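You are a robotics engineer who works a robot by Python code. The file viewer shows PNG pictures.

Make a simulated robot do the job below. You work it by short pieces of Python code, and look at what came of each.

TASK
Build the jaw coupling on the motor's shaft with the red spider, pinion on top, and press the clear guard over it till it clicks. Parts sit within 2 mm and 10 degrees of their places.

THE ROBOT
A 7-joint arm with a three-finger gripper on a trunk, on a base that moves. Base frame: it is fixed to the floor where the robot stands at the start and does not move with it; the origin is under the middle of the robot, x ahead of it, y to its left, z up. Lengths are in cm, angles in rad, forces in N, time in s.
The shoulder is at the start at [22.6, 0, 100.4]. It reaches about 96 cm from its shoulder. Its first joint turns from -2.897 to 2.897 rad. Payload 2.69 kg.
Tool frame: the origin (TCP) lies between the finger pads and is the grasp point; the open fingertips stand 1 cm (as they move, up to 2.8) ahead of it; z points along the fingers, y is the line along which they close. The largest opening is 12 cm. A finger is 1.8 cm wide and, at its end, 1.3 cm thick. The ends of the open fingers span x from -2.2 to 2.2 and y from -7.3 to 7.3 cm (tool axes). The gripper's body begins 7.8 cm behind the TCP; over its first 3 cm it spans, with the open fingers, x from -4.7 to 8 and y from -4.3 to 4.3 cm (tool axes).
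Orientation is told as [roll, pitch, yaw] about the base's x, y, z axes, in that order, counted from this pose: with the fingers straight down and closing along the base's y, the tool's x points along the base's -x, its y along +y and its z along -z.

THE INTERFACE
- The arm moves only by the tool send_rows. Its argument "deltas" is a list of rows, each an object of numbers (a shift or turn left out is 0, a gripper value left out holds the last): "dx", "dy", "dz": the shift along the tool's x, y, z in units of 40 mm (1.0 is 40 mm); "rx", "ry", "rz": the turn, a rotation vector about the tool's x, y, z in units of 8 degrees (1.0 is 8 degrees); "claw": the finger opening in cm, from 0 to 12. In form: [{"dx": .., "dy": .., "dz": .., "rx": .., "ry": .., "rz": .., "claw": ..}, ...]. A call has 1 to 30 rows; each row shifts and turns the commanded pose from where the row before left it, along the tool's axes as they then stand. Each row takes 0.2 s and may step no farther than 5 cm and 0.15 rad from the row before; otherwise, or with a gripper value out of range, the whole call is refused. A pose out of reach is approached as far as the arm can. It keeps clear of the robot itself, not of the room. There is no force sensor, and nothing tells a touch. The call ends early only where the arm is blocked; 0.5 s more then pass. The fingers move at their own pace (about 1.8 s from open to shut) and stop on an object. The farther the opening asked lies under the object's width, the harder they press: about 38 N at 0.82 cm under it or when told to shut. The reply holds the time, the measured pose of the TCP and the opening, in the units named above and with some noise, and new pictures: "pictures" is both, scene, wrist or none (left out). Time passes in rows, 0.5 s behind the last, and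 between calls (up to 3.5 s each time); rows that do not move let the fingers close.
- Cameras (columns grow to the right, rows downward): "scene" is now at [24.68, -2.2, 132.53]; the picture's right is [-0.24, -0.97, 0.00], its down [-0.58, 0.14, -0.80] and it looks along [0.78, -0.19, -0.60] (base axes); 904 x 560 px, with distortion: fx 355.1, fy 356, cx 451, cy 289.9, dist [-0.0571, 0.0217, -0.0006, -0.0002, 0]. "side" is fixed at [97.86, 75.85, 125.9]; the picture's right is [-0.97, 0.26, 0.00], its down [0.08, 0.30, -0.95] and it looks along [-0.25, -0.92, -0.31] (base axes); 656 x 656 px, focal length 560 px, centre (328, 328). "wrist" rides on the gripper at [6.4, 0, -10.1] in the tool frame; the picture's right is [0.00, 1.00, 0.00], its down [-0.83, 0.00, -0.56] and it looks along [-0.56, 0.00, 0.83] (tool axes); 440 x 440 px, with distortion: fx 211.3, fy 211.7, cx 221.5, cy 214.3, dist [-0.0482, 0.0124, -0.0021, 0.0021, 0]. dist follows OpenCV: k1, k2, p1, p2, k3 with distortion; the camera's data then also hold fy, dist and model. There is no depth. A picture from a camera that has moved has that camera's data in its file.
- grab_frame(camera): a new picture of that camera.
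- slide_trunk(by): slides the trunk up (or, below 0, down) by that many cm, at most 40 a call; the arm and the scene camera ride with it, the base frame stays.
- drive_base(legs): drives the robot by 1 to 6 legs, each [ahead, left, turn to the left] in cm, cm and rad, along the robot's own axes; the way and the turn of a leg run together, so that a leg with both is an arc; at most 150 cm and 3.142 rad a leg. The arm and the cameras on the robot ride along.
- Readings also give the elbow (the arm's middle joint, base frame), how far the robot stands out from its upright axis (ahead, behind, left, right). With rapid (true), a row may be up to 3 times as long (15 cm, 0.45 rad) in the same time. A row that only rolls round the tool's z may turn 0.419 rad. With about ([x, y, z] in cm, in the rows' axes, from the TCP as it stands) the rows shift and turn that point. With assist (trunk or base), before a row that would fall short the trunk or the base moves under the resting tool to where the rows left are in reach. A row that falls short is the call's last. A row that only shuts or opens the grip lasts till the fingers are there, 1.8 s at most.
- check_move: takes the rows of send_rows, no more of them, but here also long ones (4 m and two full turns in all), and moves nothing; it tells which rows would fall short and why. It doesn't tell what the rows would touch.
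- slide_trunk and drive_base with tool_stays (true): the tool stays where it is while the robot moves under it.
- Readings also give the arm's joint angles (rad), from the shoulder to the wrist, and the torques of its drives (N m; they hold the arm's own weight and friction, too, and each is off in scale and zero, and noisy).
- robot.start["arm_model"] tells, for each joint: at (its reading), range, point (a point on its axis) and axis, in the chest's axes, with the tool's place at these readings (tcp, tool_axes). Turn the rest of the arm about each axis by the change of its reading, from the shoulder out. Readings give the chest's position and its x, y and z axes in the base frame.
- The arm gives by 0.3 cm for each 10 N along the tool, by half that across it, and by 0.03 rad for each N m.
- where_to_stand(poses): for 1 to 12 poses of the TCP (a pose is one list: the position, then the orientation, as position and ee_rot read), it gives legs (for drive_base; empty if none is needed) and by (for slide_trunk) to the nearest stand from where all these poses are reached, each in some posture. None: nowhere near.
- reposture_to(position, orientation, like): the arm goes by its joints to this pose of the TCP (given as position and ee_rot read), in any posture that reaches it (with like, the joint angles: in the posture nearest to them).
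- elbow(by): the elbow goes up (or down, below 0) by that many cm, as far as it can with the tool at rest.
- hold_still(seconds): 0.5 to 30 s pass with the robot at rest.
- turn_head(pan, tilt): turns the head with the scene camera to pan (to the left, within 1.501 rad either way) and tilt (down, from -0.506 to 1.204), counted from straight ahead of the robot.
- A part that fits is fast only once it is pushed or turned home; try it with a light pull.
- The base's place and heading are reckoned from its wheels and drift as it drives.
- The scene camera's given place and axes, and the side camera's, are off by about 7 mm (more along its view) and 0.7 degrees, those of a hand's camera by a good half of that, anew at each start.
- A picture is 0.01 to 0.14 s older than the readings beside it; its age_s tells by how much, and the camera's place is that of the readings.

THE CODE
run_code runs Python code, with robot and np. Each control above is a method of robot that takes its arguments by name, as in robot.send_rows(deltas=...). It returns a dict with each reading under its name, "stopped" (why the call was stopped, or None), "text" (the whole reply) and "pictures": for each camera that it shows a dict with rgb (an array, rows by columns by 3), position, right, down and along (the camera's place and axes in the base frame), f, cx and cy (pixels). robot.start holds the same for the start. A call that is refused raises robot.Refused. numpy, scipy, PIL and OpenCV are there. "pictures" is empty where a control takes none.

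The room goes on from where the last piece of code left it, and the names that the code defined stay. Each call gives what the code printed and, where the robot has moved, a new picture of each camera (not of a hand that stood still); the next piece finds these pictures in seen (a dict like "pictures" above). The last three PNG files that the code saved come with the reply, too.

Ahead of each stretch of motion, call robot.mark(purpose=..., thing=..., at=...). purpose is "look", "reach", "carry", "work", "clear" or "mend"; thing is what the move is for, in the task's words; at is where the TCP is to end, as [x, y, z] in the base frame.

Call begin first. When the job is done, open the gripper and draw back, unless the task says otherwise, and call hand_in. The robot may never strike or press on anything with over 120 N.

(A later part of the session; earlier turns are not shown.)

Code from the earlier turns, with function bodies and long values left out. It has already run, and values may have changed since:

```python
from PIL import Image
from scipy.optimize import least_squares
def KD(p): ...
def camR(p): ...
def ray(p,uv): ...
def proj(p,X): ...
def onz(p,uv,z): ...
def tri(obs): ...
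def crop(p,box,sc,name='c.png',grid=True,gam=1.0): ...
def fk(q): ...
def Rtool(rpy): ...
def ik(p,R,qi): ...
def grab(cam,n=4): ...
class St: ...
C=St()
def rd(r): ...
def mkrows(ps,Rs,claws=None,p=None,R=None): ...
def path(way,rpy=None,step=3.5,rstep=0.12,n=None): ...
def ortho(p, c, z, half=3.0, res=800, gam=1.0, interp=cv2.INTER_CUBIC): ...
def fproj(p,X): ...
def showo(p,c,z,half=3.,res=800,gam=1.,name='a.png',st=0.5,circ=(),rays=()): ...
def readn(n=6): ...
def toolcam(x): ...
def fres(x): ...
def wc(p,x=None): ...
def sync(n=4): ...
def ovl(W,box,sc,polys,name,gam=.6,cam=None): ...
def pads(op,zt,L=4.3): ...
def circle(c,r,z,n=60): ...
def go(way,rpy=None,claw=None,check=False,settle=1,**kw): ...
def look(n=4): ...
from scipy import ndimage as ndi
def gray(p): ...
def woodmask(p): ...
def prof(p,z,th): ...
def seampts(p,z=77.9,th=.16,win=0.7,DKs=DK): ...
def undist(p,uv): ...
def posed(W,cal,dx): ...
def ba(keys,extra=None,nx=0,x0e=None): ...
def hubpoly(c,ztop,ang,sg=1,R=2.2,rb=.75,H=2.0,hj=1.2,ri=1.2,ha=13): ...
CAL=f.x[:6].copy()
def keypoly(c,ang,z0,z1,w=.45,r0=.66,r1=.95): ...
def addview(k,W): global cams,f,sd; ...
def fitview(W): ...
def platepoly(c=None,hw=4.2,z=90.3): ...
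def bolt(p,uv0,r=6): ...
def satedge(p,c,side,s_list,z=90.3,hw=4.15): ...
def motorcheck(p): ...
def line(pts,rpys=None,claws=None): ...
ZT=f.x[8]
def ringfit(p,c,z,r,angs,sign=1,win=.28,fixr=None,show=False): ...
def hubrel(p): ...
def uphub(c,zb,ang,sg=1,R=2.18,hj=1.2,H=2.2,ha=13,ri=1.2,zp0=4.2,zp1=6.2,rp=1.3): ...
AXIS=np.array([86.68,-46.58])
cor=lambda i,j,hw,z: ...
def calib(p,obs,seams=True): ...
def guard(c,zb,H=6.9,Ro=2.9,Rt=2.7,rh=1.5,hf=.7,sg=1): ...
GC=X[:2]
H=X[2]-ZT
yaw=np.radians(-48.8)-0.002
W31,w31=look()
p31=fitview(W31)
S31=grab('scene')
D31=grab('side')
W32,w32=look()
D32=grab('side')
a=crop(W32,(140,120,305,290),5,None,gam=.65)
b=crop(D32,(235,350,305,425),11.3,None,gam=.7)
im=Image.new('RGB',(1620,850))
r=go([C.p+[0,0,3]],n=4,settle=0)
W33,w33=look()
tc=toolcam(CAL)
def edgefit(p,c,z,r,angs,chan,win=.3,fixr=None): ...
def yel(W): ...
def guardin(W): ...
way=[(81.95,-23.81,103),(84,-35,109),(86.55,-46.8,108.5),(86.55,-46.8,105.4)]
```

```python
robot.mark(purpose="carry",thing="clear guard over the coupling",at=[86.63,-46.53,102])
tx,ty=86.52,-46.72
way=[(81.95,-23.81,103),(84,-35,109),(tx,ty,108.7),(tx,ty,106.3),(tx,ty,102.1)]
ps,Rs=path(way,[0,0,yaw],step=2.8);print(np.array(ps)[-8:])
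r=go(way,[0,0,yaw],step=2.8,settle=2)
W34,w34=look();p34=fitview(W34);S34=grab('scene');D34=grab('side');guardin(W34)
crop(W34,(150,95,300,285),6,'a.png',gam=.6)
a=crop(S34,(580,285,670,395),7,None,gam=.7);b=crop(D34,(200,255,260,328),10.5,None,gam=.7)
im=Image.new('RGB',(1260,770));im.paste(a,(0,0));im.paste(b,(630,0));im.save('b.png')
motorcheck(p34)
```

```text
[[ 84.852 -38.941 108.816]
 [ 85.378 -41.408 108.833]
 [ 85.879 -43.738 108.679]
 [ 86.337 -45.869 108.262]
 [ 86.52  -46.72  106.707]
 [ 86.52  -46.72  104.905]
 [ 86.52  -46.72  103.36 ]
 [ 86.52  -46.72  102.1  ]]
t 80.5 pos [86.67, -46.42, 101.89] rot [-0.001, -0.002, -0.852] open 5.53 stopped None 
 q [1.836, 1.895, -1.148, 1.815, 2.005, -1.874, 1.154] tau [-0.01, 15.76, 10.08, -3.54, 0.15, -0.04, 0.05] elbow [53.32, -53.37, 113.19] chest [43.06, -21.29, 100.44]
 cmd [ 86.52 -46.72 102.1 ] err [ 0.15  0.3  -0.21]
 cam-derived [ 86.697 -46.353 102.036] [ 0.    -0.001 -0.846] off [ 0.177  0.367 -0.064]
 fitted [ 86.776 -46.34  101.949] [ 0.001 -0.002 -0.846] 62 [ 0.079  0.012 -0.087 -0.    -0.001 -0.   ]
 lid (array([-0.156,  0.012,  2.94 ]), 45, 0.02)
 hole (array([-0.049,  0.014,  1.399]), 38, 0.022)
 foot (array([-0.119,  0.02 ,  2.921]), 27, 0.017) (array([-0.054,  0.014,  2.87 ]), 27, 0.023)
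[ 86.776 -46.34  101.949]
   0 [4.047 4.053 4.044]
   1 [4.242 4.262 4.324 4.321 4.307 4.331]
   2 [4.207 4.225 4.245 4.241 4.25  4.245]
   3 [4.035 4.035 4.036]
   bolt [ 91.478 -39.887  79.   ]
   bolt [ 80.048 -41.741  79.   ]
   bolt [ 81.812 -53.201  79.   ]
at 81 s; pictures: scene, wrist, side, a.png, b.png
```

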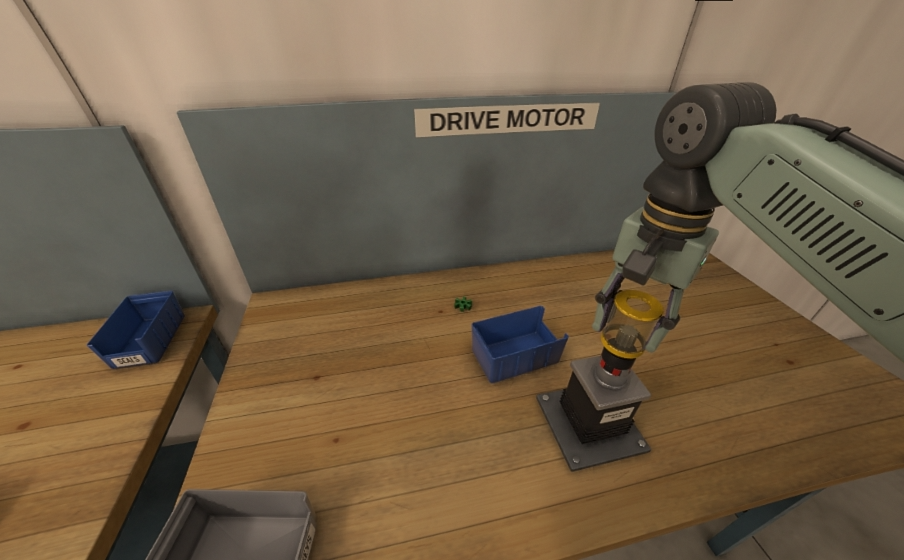

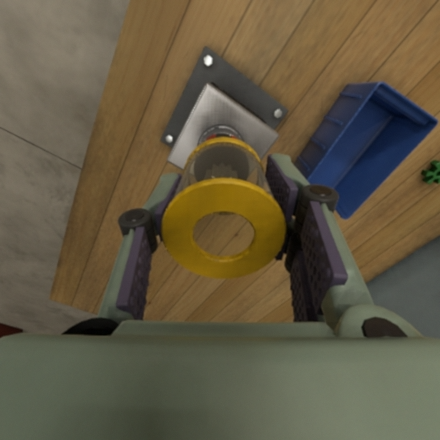

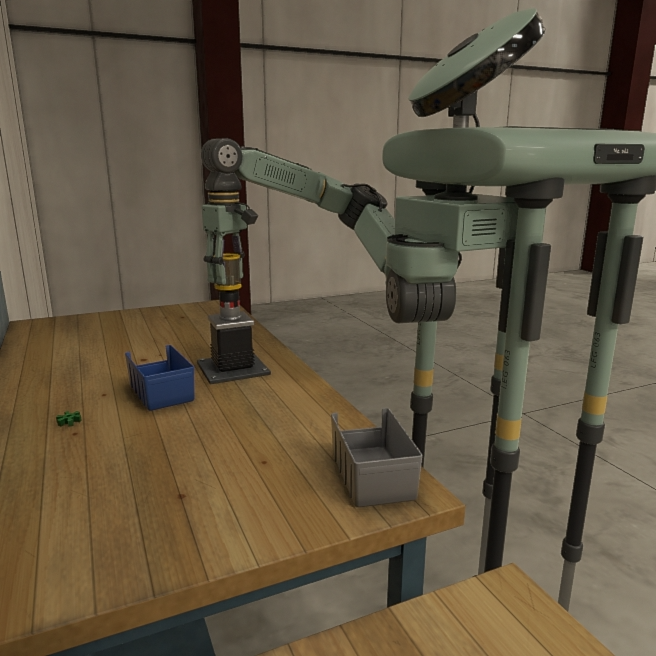

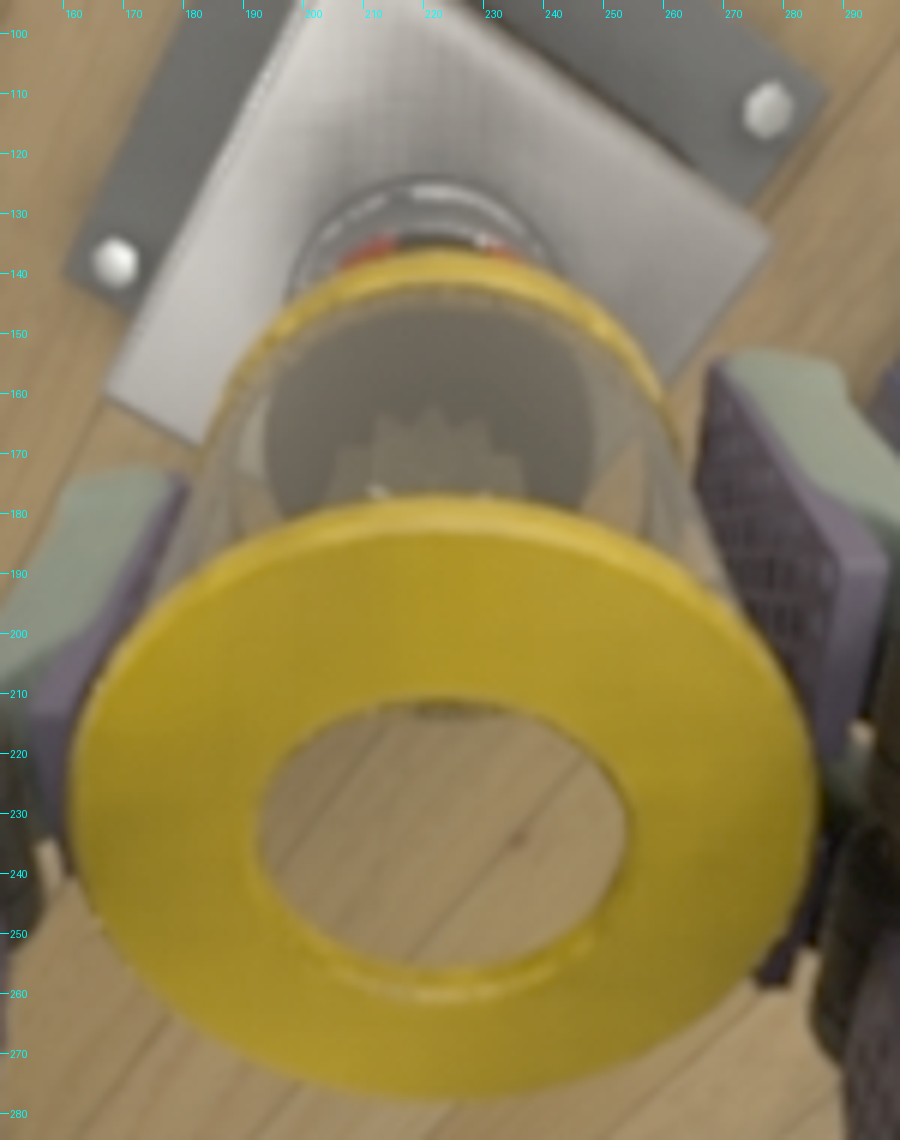

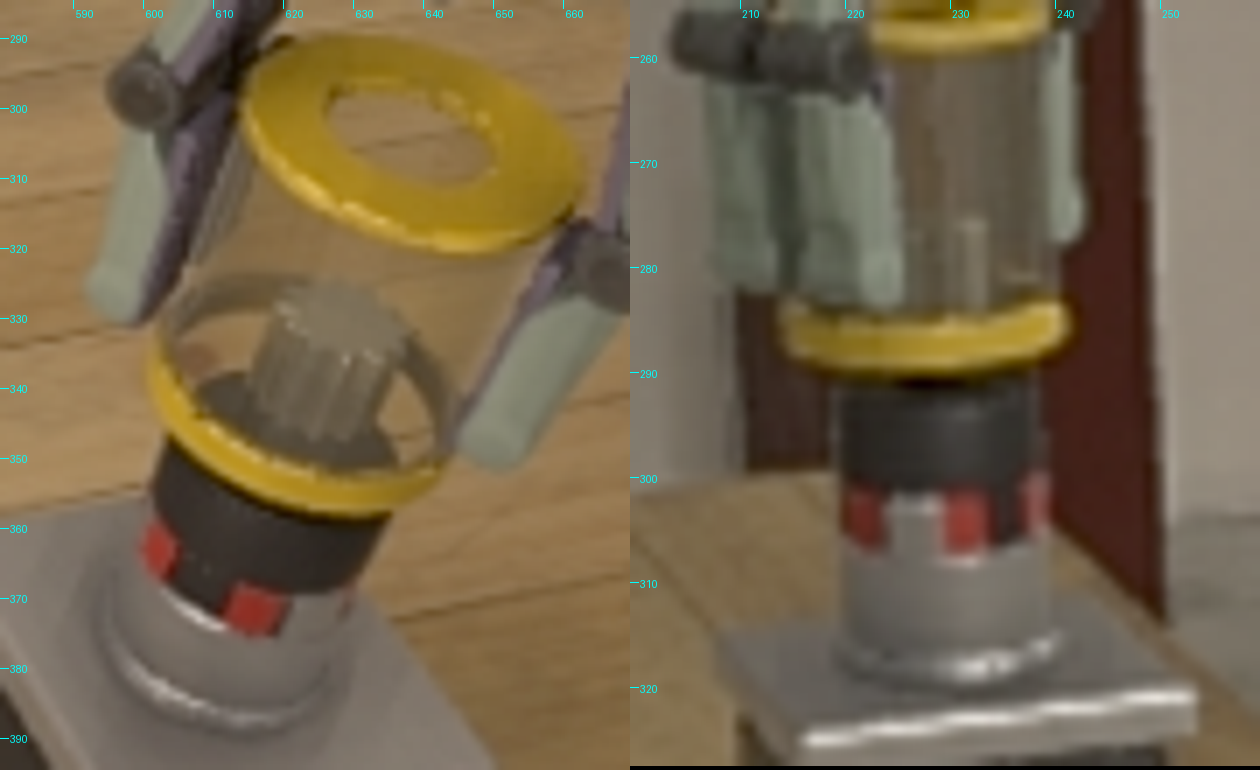

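```python
x,n,e=ringfit(p34,AXIS,90.78,2.3,131.5+np.arange(-52,53,4),fixr=2.3);print('boss',x,n,e,'rel',x[:2]-p34['pt'][:2])
robot.mark(purpose="work",thing="lower the clear guard over the coupling",at=[86.6,-46.52,98])
b=C.p+[-.16,-.16,0]
r=line([b+[0,0,-z] for z in(.2,.5,1.0,1.7,2.4,3.1,3.6,3.9,3.9)])
W35,w35=look();p35=fitview(W35);S35=grab('scene');D35=grab('side');guardin(W35)
crop(W35,(150,95,300,285),6,'a.png',gam=.6)
a=crop(S35,(580,285,670,395),7,None,gam=.7);b=crop(D35,(200,255,260,328),10.5,None,gam=.7)
im=Image.new('RGB',(1260,770));im.paste(a,(0,0));im.paste(b,(630,0));im.save('b.png')
motorcheck(p35)
```

```text
boss [ 86.735 -46.631   2.3  ] 21 0.009 rel [-0.041 -0.291]
t 82.4 pos [86.45, -46.83, 98.09] rot [-0.001, -0.002, -0.852] open 5.53 stopped None 
 q [1.861, 1.845, -1.201, 1.883, 1.957, -1.822, 1.159] tau [-0.28, 15.17, 10.13, -2.88, -0.02, 0.12, 0.01] elbow [52.31, -53.64, 111.53] chest [43.06, -21.3, 100.41]
 cmd [ 86.36 -46.88  98.2 ] err [ 0.09  0.05 -0.11]
 cam-derived [ 86.518 -46.756  98.091] [-0.002 -0.    -0.847] off [ 0.158  0.124 -0.109]
 fitted [ 86.5   -46.759  98.172] [ 0.    -0.001 -0.847] 43 [-0.018 -0.003  0.082  0.001 -0.002  0.   ]
 lid (array([-0.158,  0.011,  2.94 ]), 45, 0.022)
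 hole (array([-0.051,  0.015,  1.406]), 38, 0.018)
 foot (array([-0.213,  0.032,  2.985]), 27, 0.009) (array([-0.078,  0.022,  2.87 ]), 27, 0.021)
[ 86.5   -46.759  98.172]
   0 [4.53  4.057 4.056]
   1 [4.142 4.222 4.236 4.239 4.232 4.225]
   2 [4.195 4.197 4.223 4.225 4.213 4.216]
   3 [3.733 3.624 3.579]
   bolt [ 91.522 -39.986  79.   ]
   bolt [ 80.061 -41.835  79.   ]
   bolt [ 81.836 -53.274  79.   ]
at 82 s; pictures: scene, wrist, side, a.png, b.png
```

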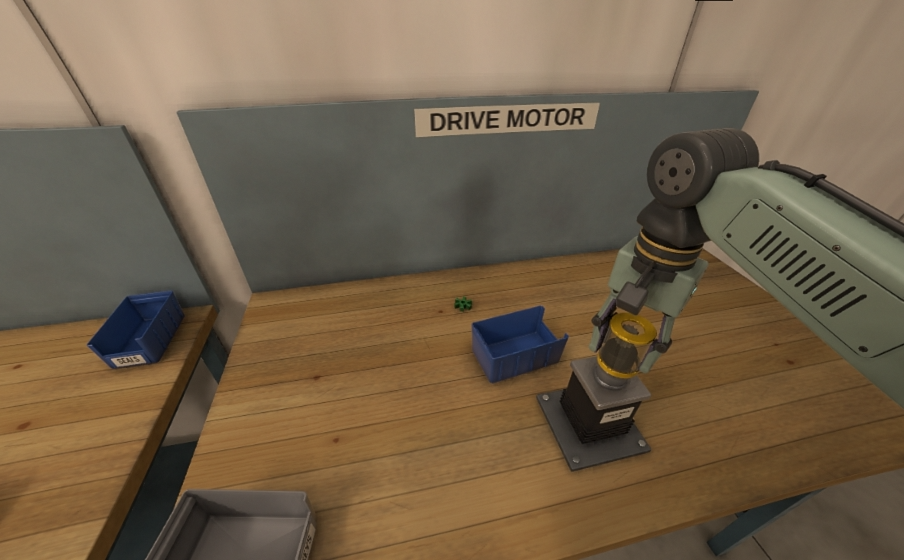

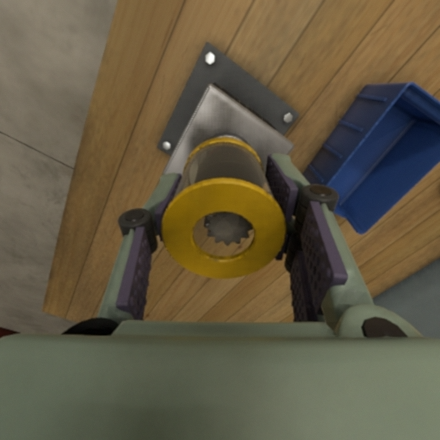

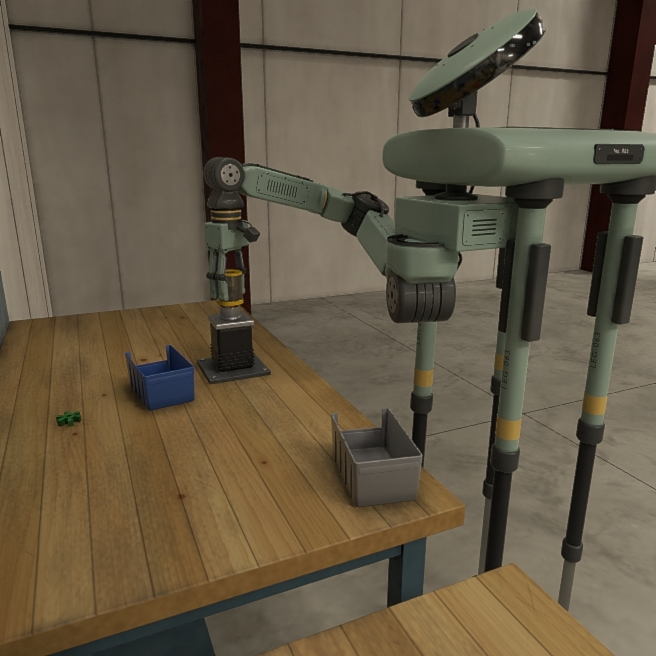

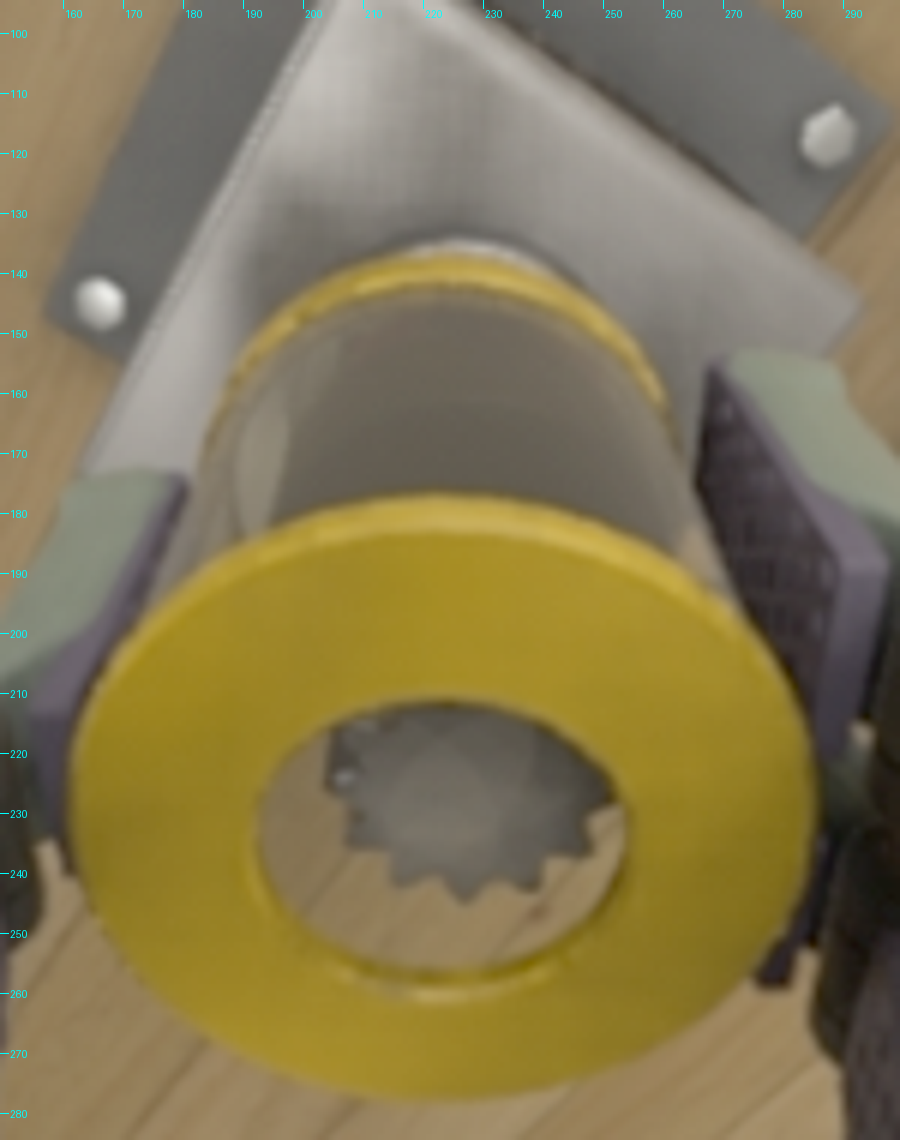

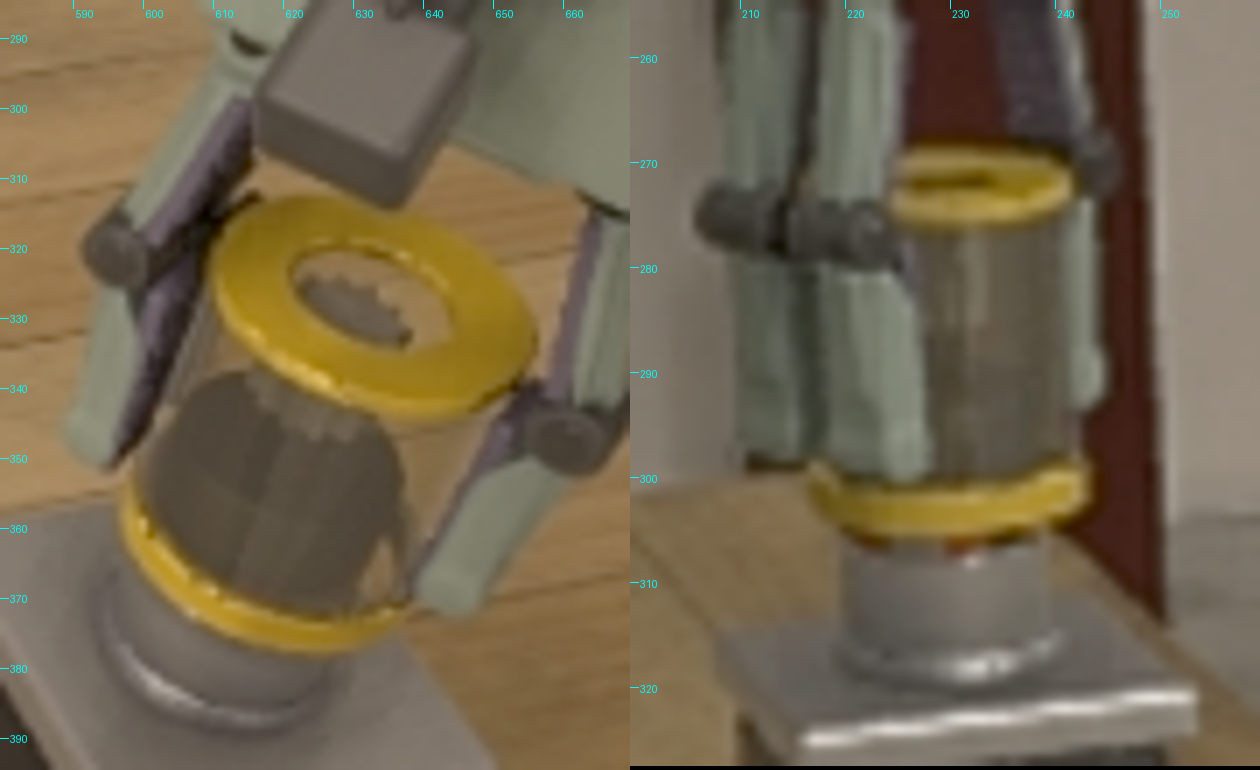

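```python
zt_=p35['pt'][2]-99.75
P=np.array([onz(tc,x,zt_) for x in((227,245),(215,242.3),(239.5,243.3),(207,236),(248.3,237),(203,225.5))]);print(P)
print(np.array([onz(tc,x,-2.32) for x in((222.2,253.5),(209.3,251.3),(234.8,252.3),(200.5,244.5),(245,245.5),(197,233.3))]))
b=C.p+[.14,.12,0]
r=line([b+[0,0,-z] for z in(.15,.3,.35,.35)])
W36,w36=look();p36=fitview(W36);motorcheck(p36)
crop(W36,(150,95,300,285),6,'a.png',gam=.6)
```

```text
[[-1.334  0.229 -1.578]
 [-1.148 -0.407 -1.578]
 [-1.212  0.888 -1.578]
 [-0.722 -0.812 -1.578]
 [-0.78   1.323 -1.578]
 [-0.049 -0.985 -1.578]]
[[-1.237 -0.024 -2.32 ]
 [-1.092 -0.666 -2.32 ]
 [-1.152  0.604 -2.32 ]
 [-0.646 -1.079 -2.32 ]
 [-0.698  1.084 -2.32 ]
 [ 0.048 -1.202 -2.32 ]]
t 83.3 pos [86.67, -46.51, 97.74] rot [-0.001, -0.002, -0.852] open 5.53 stopped None 
 q [1.855, 1.841, -1.204, 1.885, 1.951, -1.817, 1.164] tau [-0.08, 14.89, 10.14, -2.52, 0.01, 0.1, 0.01] elbow [52.76, -54.22, 111.31] chest [43.06, -21.29, 100.41]
 cmd [ 86.5  -46.76  97.85] err [ 0.17  0.25 -0.11]
 cam-derived [ 86.688 -46.552  97.869] [ 0.    0.   -0.85] off [0.188 0.208 0.019]
 fitted [ 86.705 -46.549  97.839] [ 0.001 -0.001 -0.848] 33 [ 0.018  0.003 -0.03  -0.    -0.001  0.002]
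[ 86.705 -46.549  97.839]
   0 [4.671 4.027 4.042]
   1 [4.226 4.347 4.354 4.323 4.333 4.299]
   2 [4.242 4.232 4.242 4.232 4.233 4.221]
   3 [3.68  3.615 3.569]
   bolt [ 91.497 -39.907  79.   ]
   bolt [ 80.083 -41.766  79.   ]
   bolt [ 81.79  -53.171  79.   ]
at 83 s; pictures: scene, wrist, side, a.png
```

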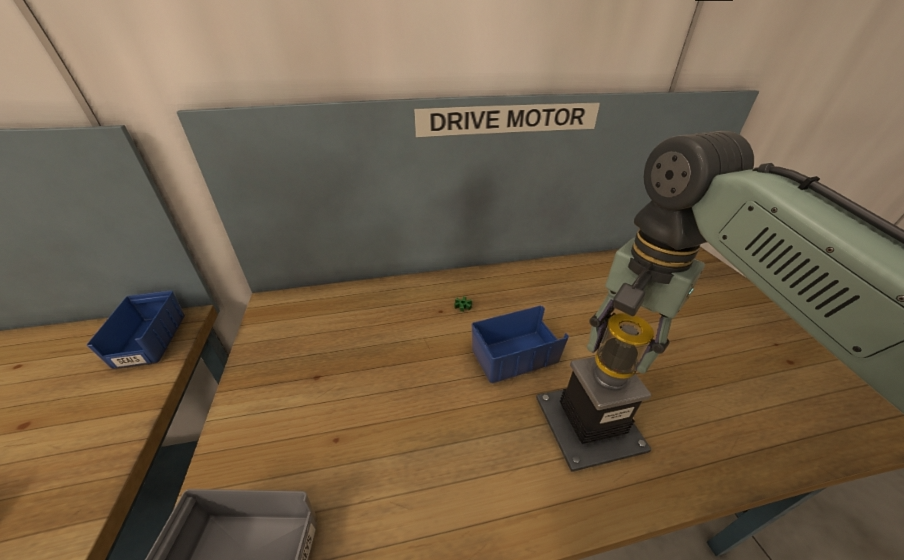

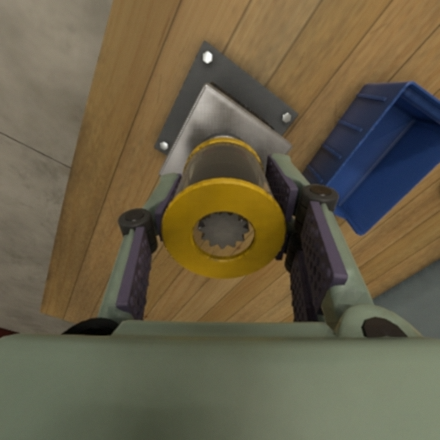

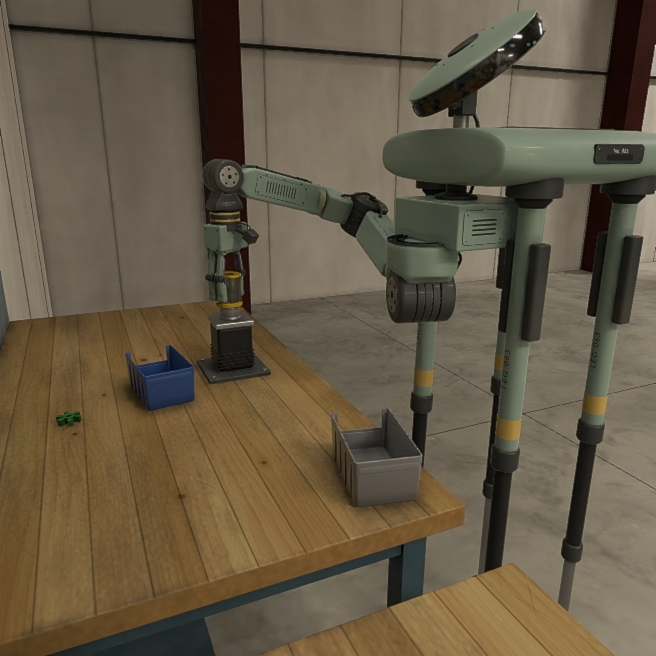

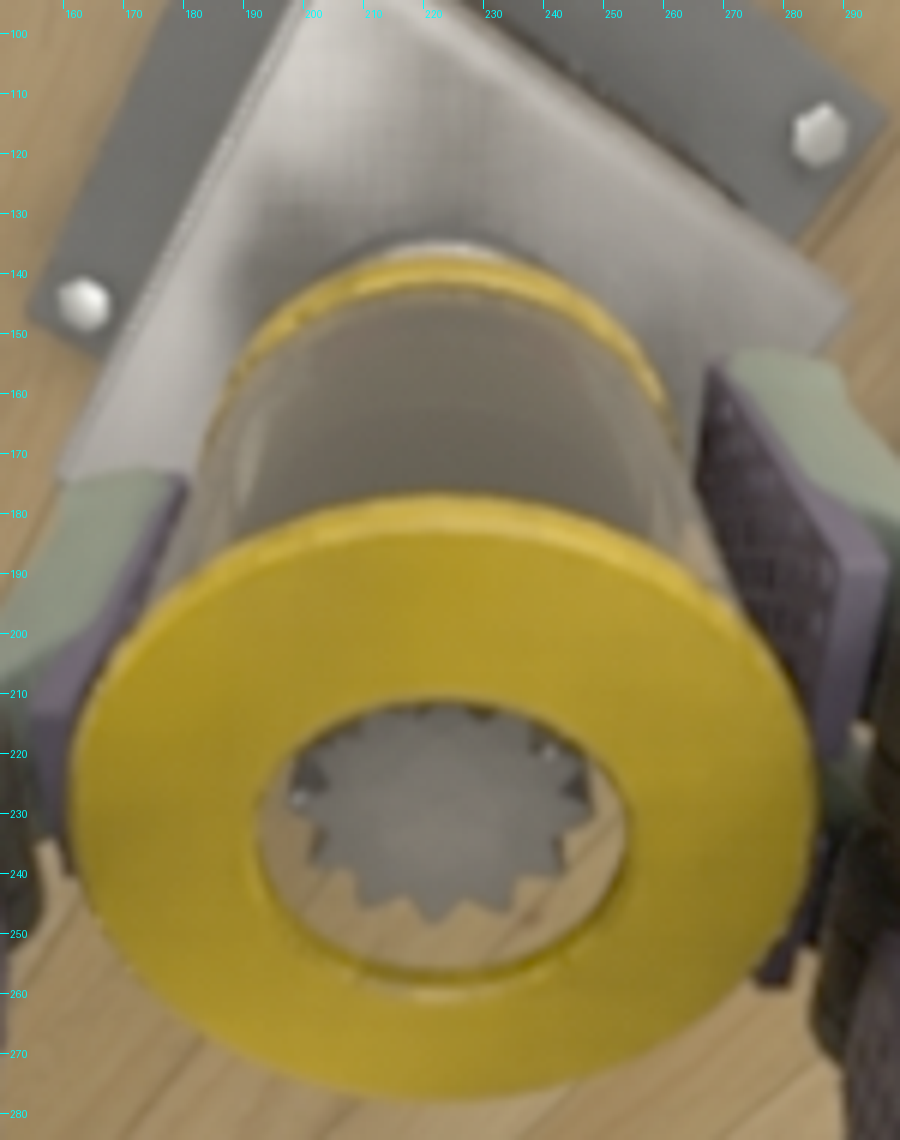

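```python
b=C.p.copy()
r=line([b+[0,0,-z] for z in(.3,.7,1.15,1.6,2.0,2.3,2.45,2.45)])
W37,w37=look();p37=fitview(W37);motorcheck(p37);S37=grab('scene');D37=grab('side');guardin(W37)
crop(W37,(150,95,300,285),6,'a.png',gam=.6)
a=crop(S37,(580,295,670,405),7,None,gam=.7);b=crop(D37,(200,260,260,333),10.5,None,gam=.7)
im=Image.new('RGB',(1260,770));im.paste(a,(0,0));im.paste(b,(630,0));im.save('b.png')
```

```text
t 85.2 pos [86.59, -46.5, 95.28] rot [-0.001, -0.002, -0.852] open 5.53 stopped None 
 q [1.864, 1.805, -1.237, 1.925, 1.911, -1.791, 1.176] tau [0.22, 15.13, 10.56, -2.99, 0.04, -0.07, 0.04] elbow [52.6, -54.68, 109.69] chest [43.06, -21.29, 100.41]
 cmd [ 86.5  -46.76  95.4 ] err [ 0.09  0.26 -0.12]
 cam-derived [ 86.692 -46.512  95.323] [-0.001 -0.002 -0.844] off [ 0.192  0.248 -0.077]
 fitted [ 86.652 -46.519  95.32 ] [-0.001 -0.003 -0.846] 69 [-0.04  -0.006 -0.003 -0.    -0.    -0.001]
[ 86.652 -46.519  95.32 ]
   0 [4.468 4.075 4.064]
   1 [4.198 4.191 4.389 4.344 4.346 4.341]
   2 [4.194 4.205 4.17  4.209 4.2   3.991]
   3 [4.029 4.219 4.211]
   bolt [ 91.54  -39.929  79.   ]
   bolt [ 80.094 -41.819  79.   ]
   bolt [ 81.833 -53.236  79.   ]
 lid (array([-0.147,  0.007,  2.936]), 42, 0.023)
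 hole (array([-0.156,  0.027,  1.427]), 36, 0.025)
 foot (array([-0.269,  0.006,  3.032]), 27, 0.008) (array([-0.084,  0.011,  2.87 ]), 27, 0.012)
at 85 s; pictures: scene, wrist, side, a.png, b.png
```

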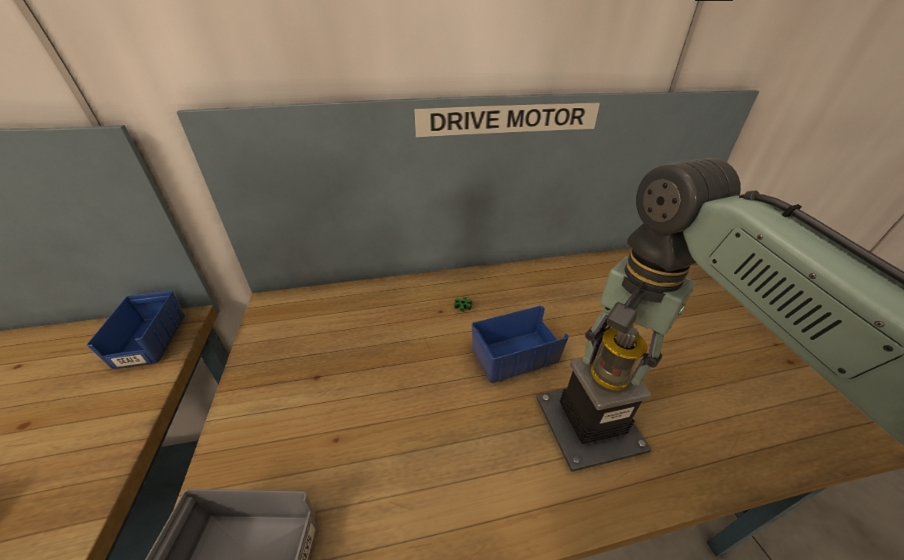

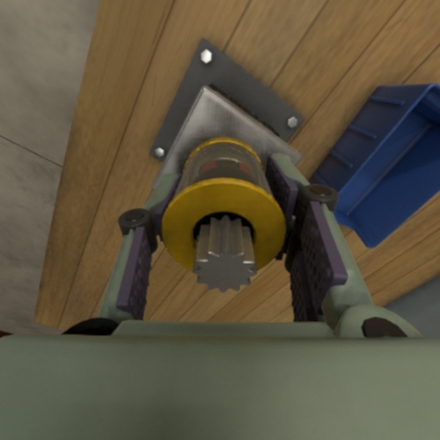

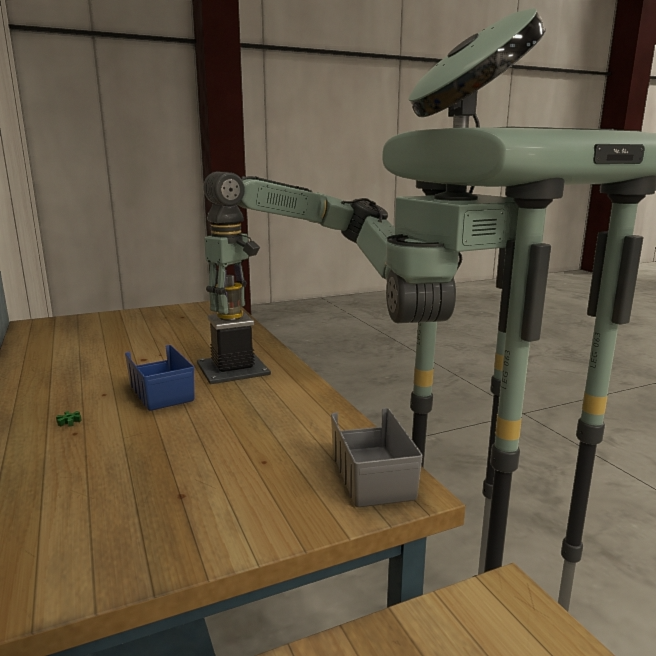

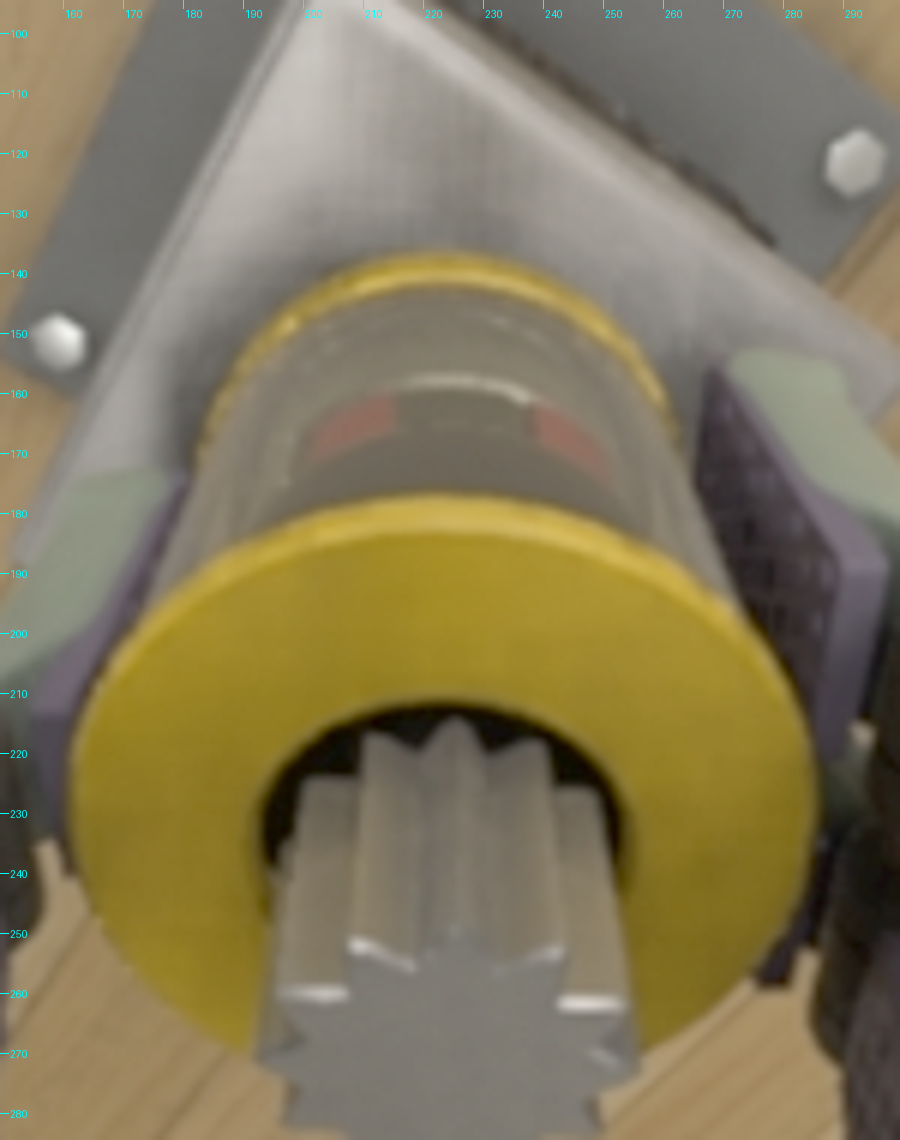

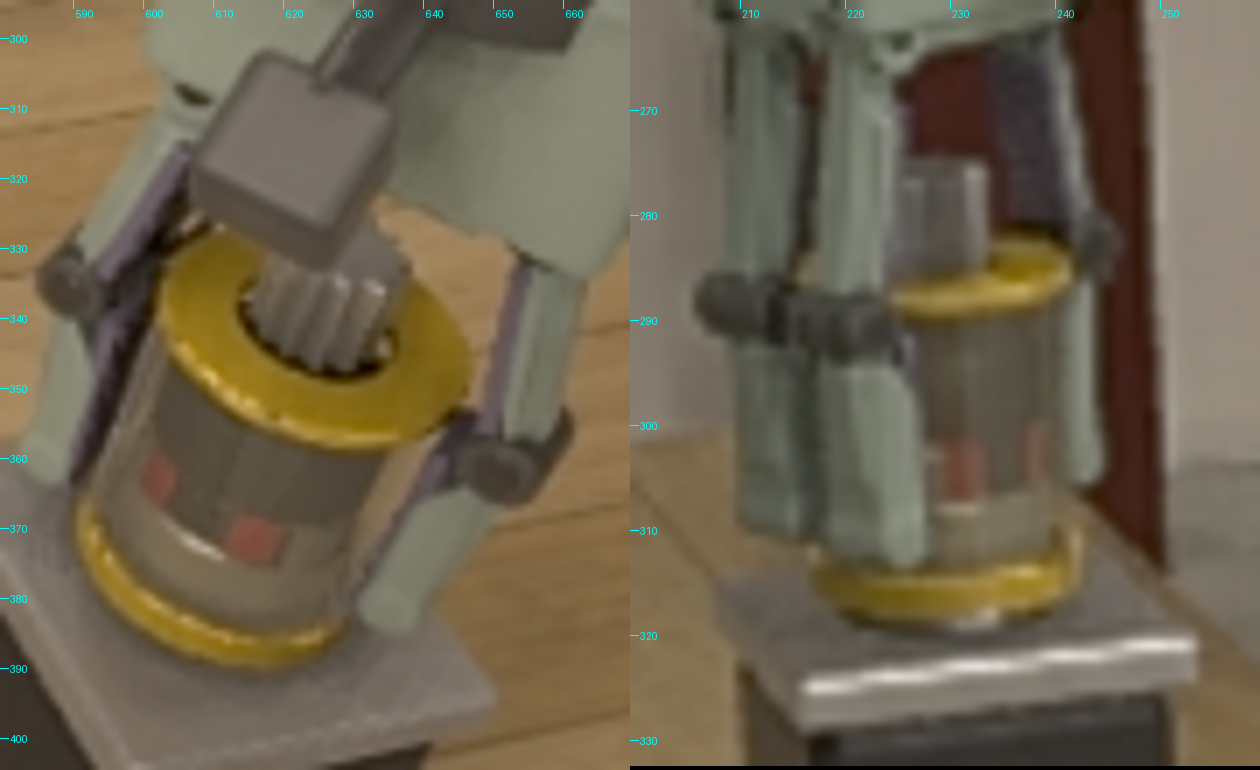

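```python
robot.mark(purpose="work",thing="press the clear guard home till it clicks",at=[86.62,-46.52,94.85])
b=C.p.copy()
r=line([b+[0,0,-z] for z in(.25,.5,.75,1.0,1.25,1.25)])
W38,w38=look();p38=fitview(W38);S38=grab('scene');D38=grab('side');guardin(W38)
crop(W38,(150,95,300,305),5.5,'a.png',gam=.6)
a=crop(S38,(580,295,670,405),7,None,gam=.7);b=crop(D38,(200,260,260,333),10.5,None,gam=.7)
im=Image.new('RGB',(1260,770));im.paste(a,(0,0));im.paste(b,(630,0));im.save('b.png')
```

```text
t 86.5 pos [86.62, -46.54, 94.81] rot [-0.001, -0.002, -0.852] open 5.53 stopped None 
 q [1.862, 1.794, -1.246, 1.93, 1.899, -1.785, 1.176] tau [0.61, 11.13, 4.19, -1.36, -0.66, 0.49, 0.02] elbow [52.68, -54.56, 109.66] chest [42.92, -21.26, 100.5]
 cmd [ 86.5  -46.76  94.15] err [0.12 0.22 0.66]
 cam-derived [ 86.59  -46.491  94.943] [-0.    -0.002 -0.848] off [0.09  0.269 0.793]
 fitted [ 86.623 -46.486  94.857] [-0.    -0.003 -0.846] 42 [ 0.032  0.005 -0.085 -0.001 -0.001  0.001]
 lid (array([-0.137,  0.009,  2.931]), 44, 0.022)
 hole (array([-0.076,  0.02 ,  1.388]), 34, 0.04)
 foot (array([-0.28 , -0.   ,  3.041]), 27, 0.011) (array([-0.085,  0.012,  2.87 ]), 27, 0.017)
at 87 s; pictures: scene, wrist, side, a.png, b.png
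```

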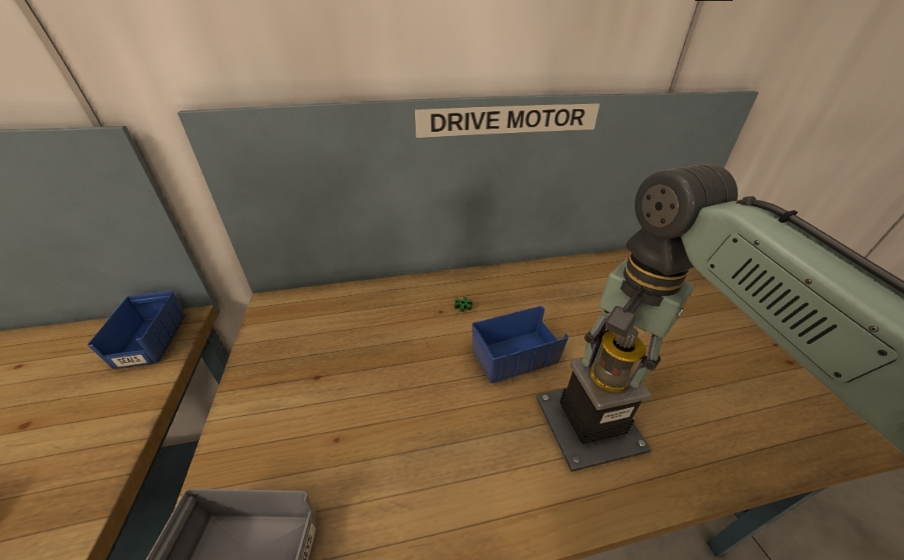

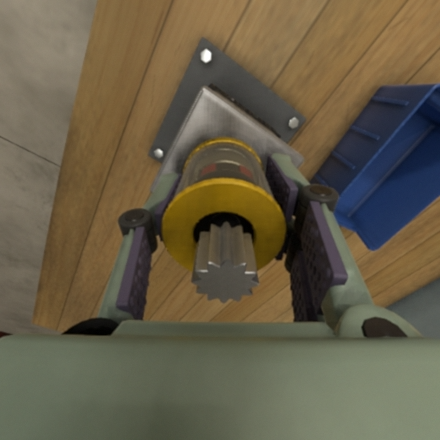

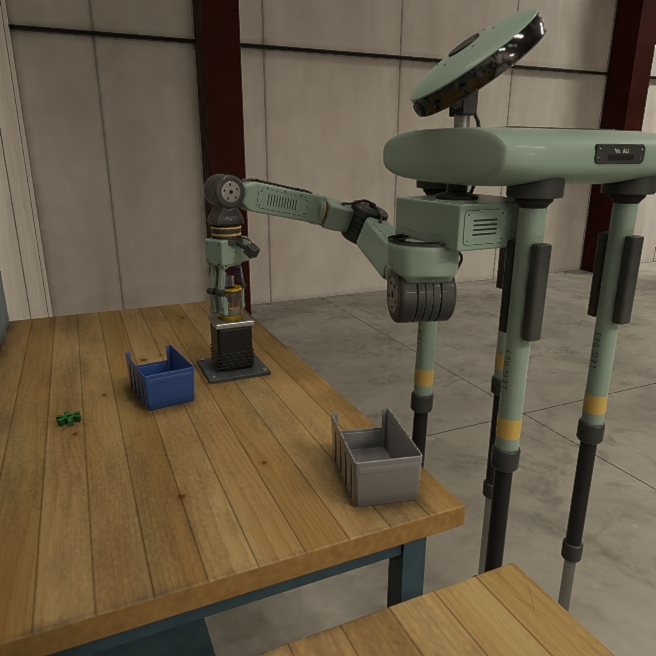

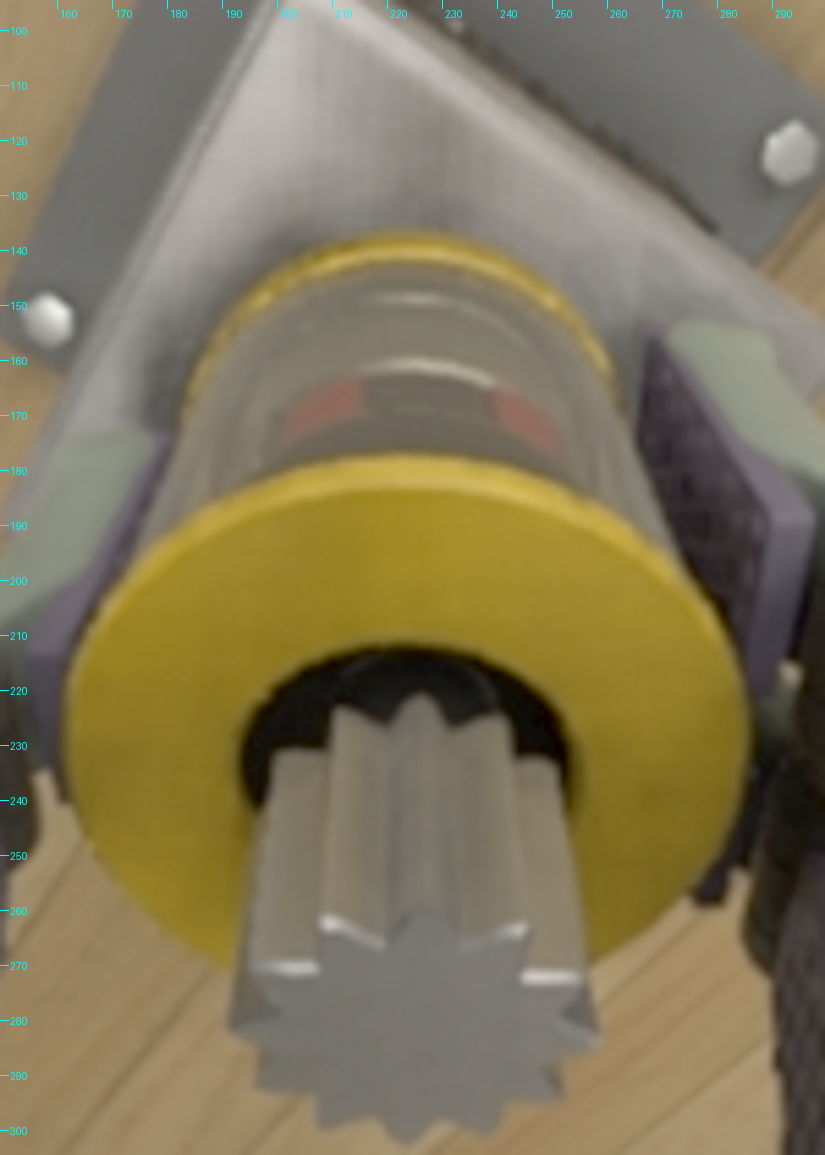

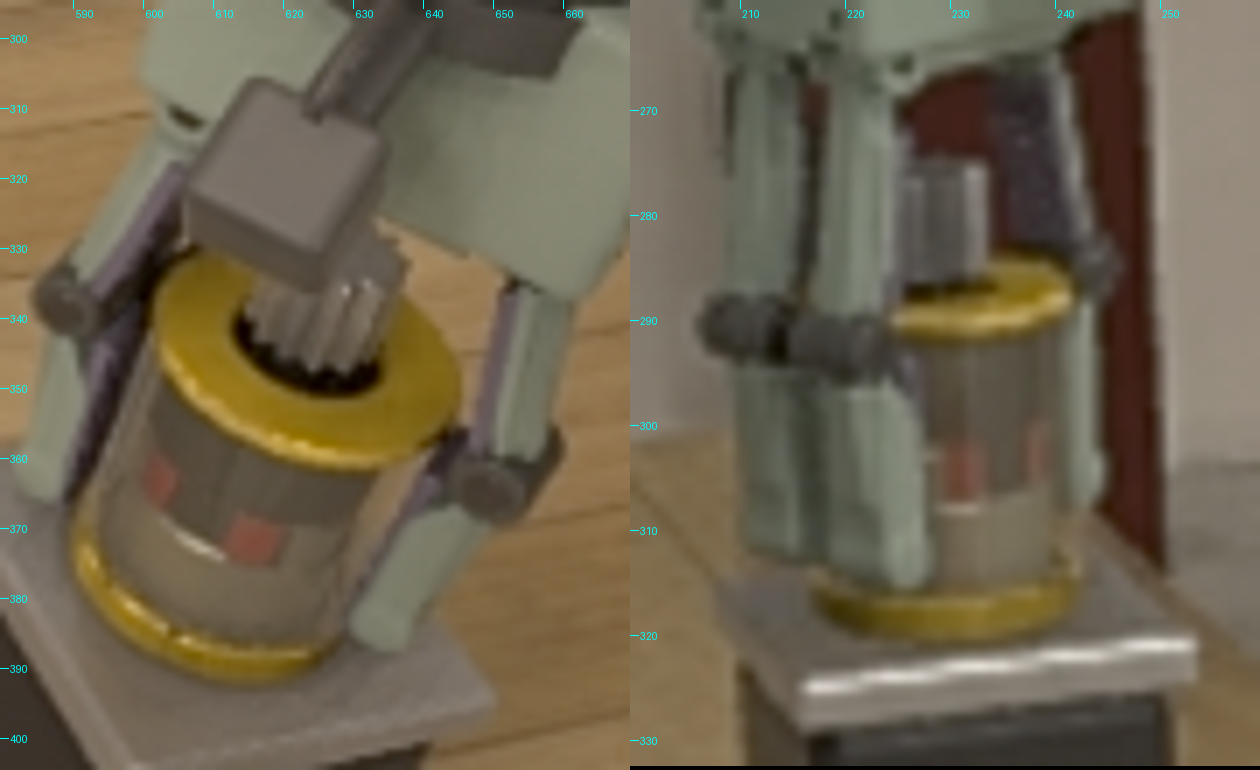

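```python
b=C.p.copy()
r=line([b+[0,0,-z] for z in(.25,.5,.5)])
W39,w39=look();p39=fitview(W39);D39=grab('side');guardin(W39)
robot.mark(purpose="work",thing="try the clear guard with a light pull",at=[86.62,-46.52,94.9])
r=line([np.r_[b[:2],z] for z in(94.2,94.7,95.0,95.2,95.3,95.3)])
W40,w40=look();p40=fitview(W40);D40=grab('side');S40=grab('scene');guardin(W40)
im=Image.new('RGB',(1650,750))
for i,W in enumerate((W38,W39,W40)): im.paste(crop(W,(168,125,278,275),5,None,gam=.6),(550*i,0))
im.save('a.png')
im=Image.new('RGB',(1650,730))
for i,W in enumerate((D38,D39,D40)): im.paste(crop(W,(202,260,257,333),10,None,gam=.7),(550*i,0))
im.save('b.png')
```

```text
t 87.2 pos [86.61, -46.53, 94.8] rot [-0.001, -0.008, -0.852] open 5.53 stopped None 
 q [1.866, 1.798, -1.253, 1.939, 1.895, -1.773, 1.178] tau [-0.26, 8.06, -0.16, 0.71, -0.07, 0.77, 0.09] elbow [52.31, -54.92, 109.67] chest [42.91, -21.28, 100.54]
 cmd [ 86.5  -46.76  93.65] err [0.11 0.23 1.15]
 cam-derived [ 86.587 -46.465  94.789] [ 0.    -0.008 -0.846] off [0.087 0.295 1.139]
 fitted [ 86.609 -46.461  94.804] [ 0.    -0.008 -0.846] 40 [ 0.022  0.003  0.015 -0.    -0.     0.   ]
 lid (array([-0.166,  0.009,  2.927]), 42, 0.02)
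 hole (array([-0.127,  0.026,  1.387]), 34, 0.039)
 foot (array([-0.271,  0.008,  3.035]), 27, 0.009) (array([-0.082,  0.018,  2.87 ]), 27, 0.016)
t 88.5 pos [86.63, -46.54, 94.81] rot [-0.001, 0.001, -0.851] open 5.53 stopped None 
 q [1.866, 1.798, -1.248, 1.936, 1.904, -1.782, 1.178] tau [-0.68, 17.08, 14.13, -4.05, -0.24, 0.68, -0.02] elbow [52.24, -54.66, 109.85] chest [42.9, -21.45, 100.57]
 cmd [ 86.5  -46.76  95.3 ] err [ 0.13  0.22 -0.49]
 cam-derived [ 86.601 -46.57   94.804] [-0.001  0.001 -0.846] off [ 0.101  0.19  -0.496]
 fitted [ 86.645 -46.563  94.813] [-0.001  0.001 -0.846] 38 [ 0.044  0.007  0.008  0.    -0.001 -0.001]
 lid (array([-0.107,  0.004,  2.918]), 44, 0.027)
 hole (array([-0.129,  0.011,  1.41 ]), 32, 0.019)
 foot (array([-0.28 ,  0.01 ,  3.035]), 27, 0.008) (array([-0.09 ,  0.018,  2.87 ]), 27, 0.016)
at 89 s; pictures: scene, wrist, side, a.png, b.png
```

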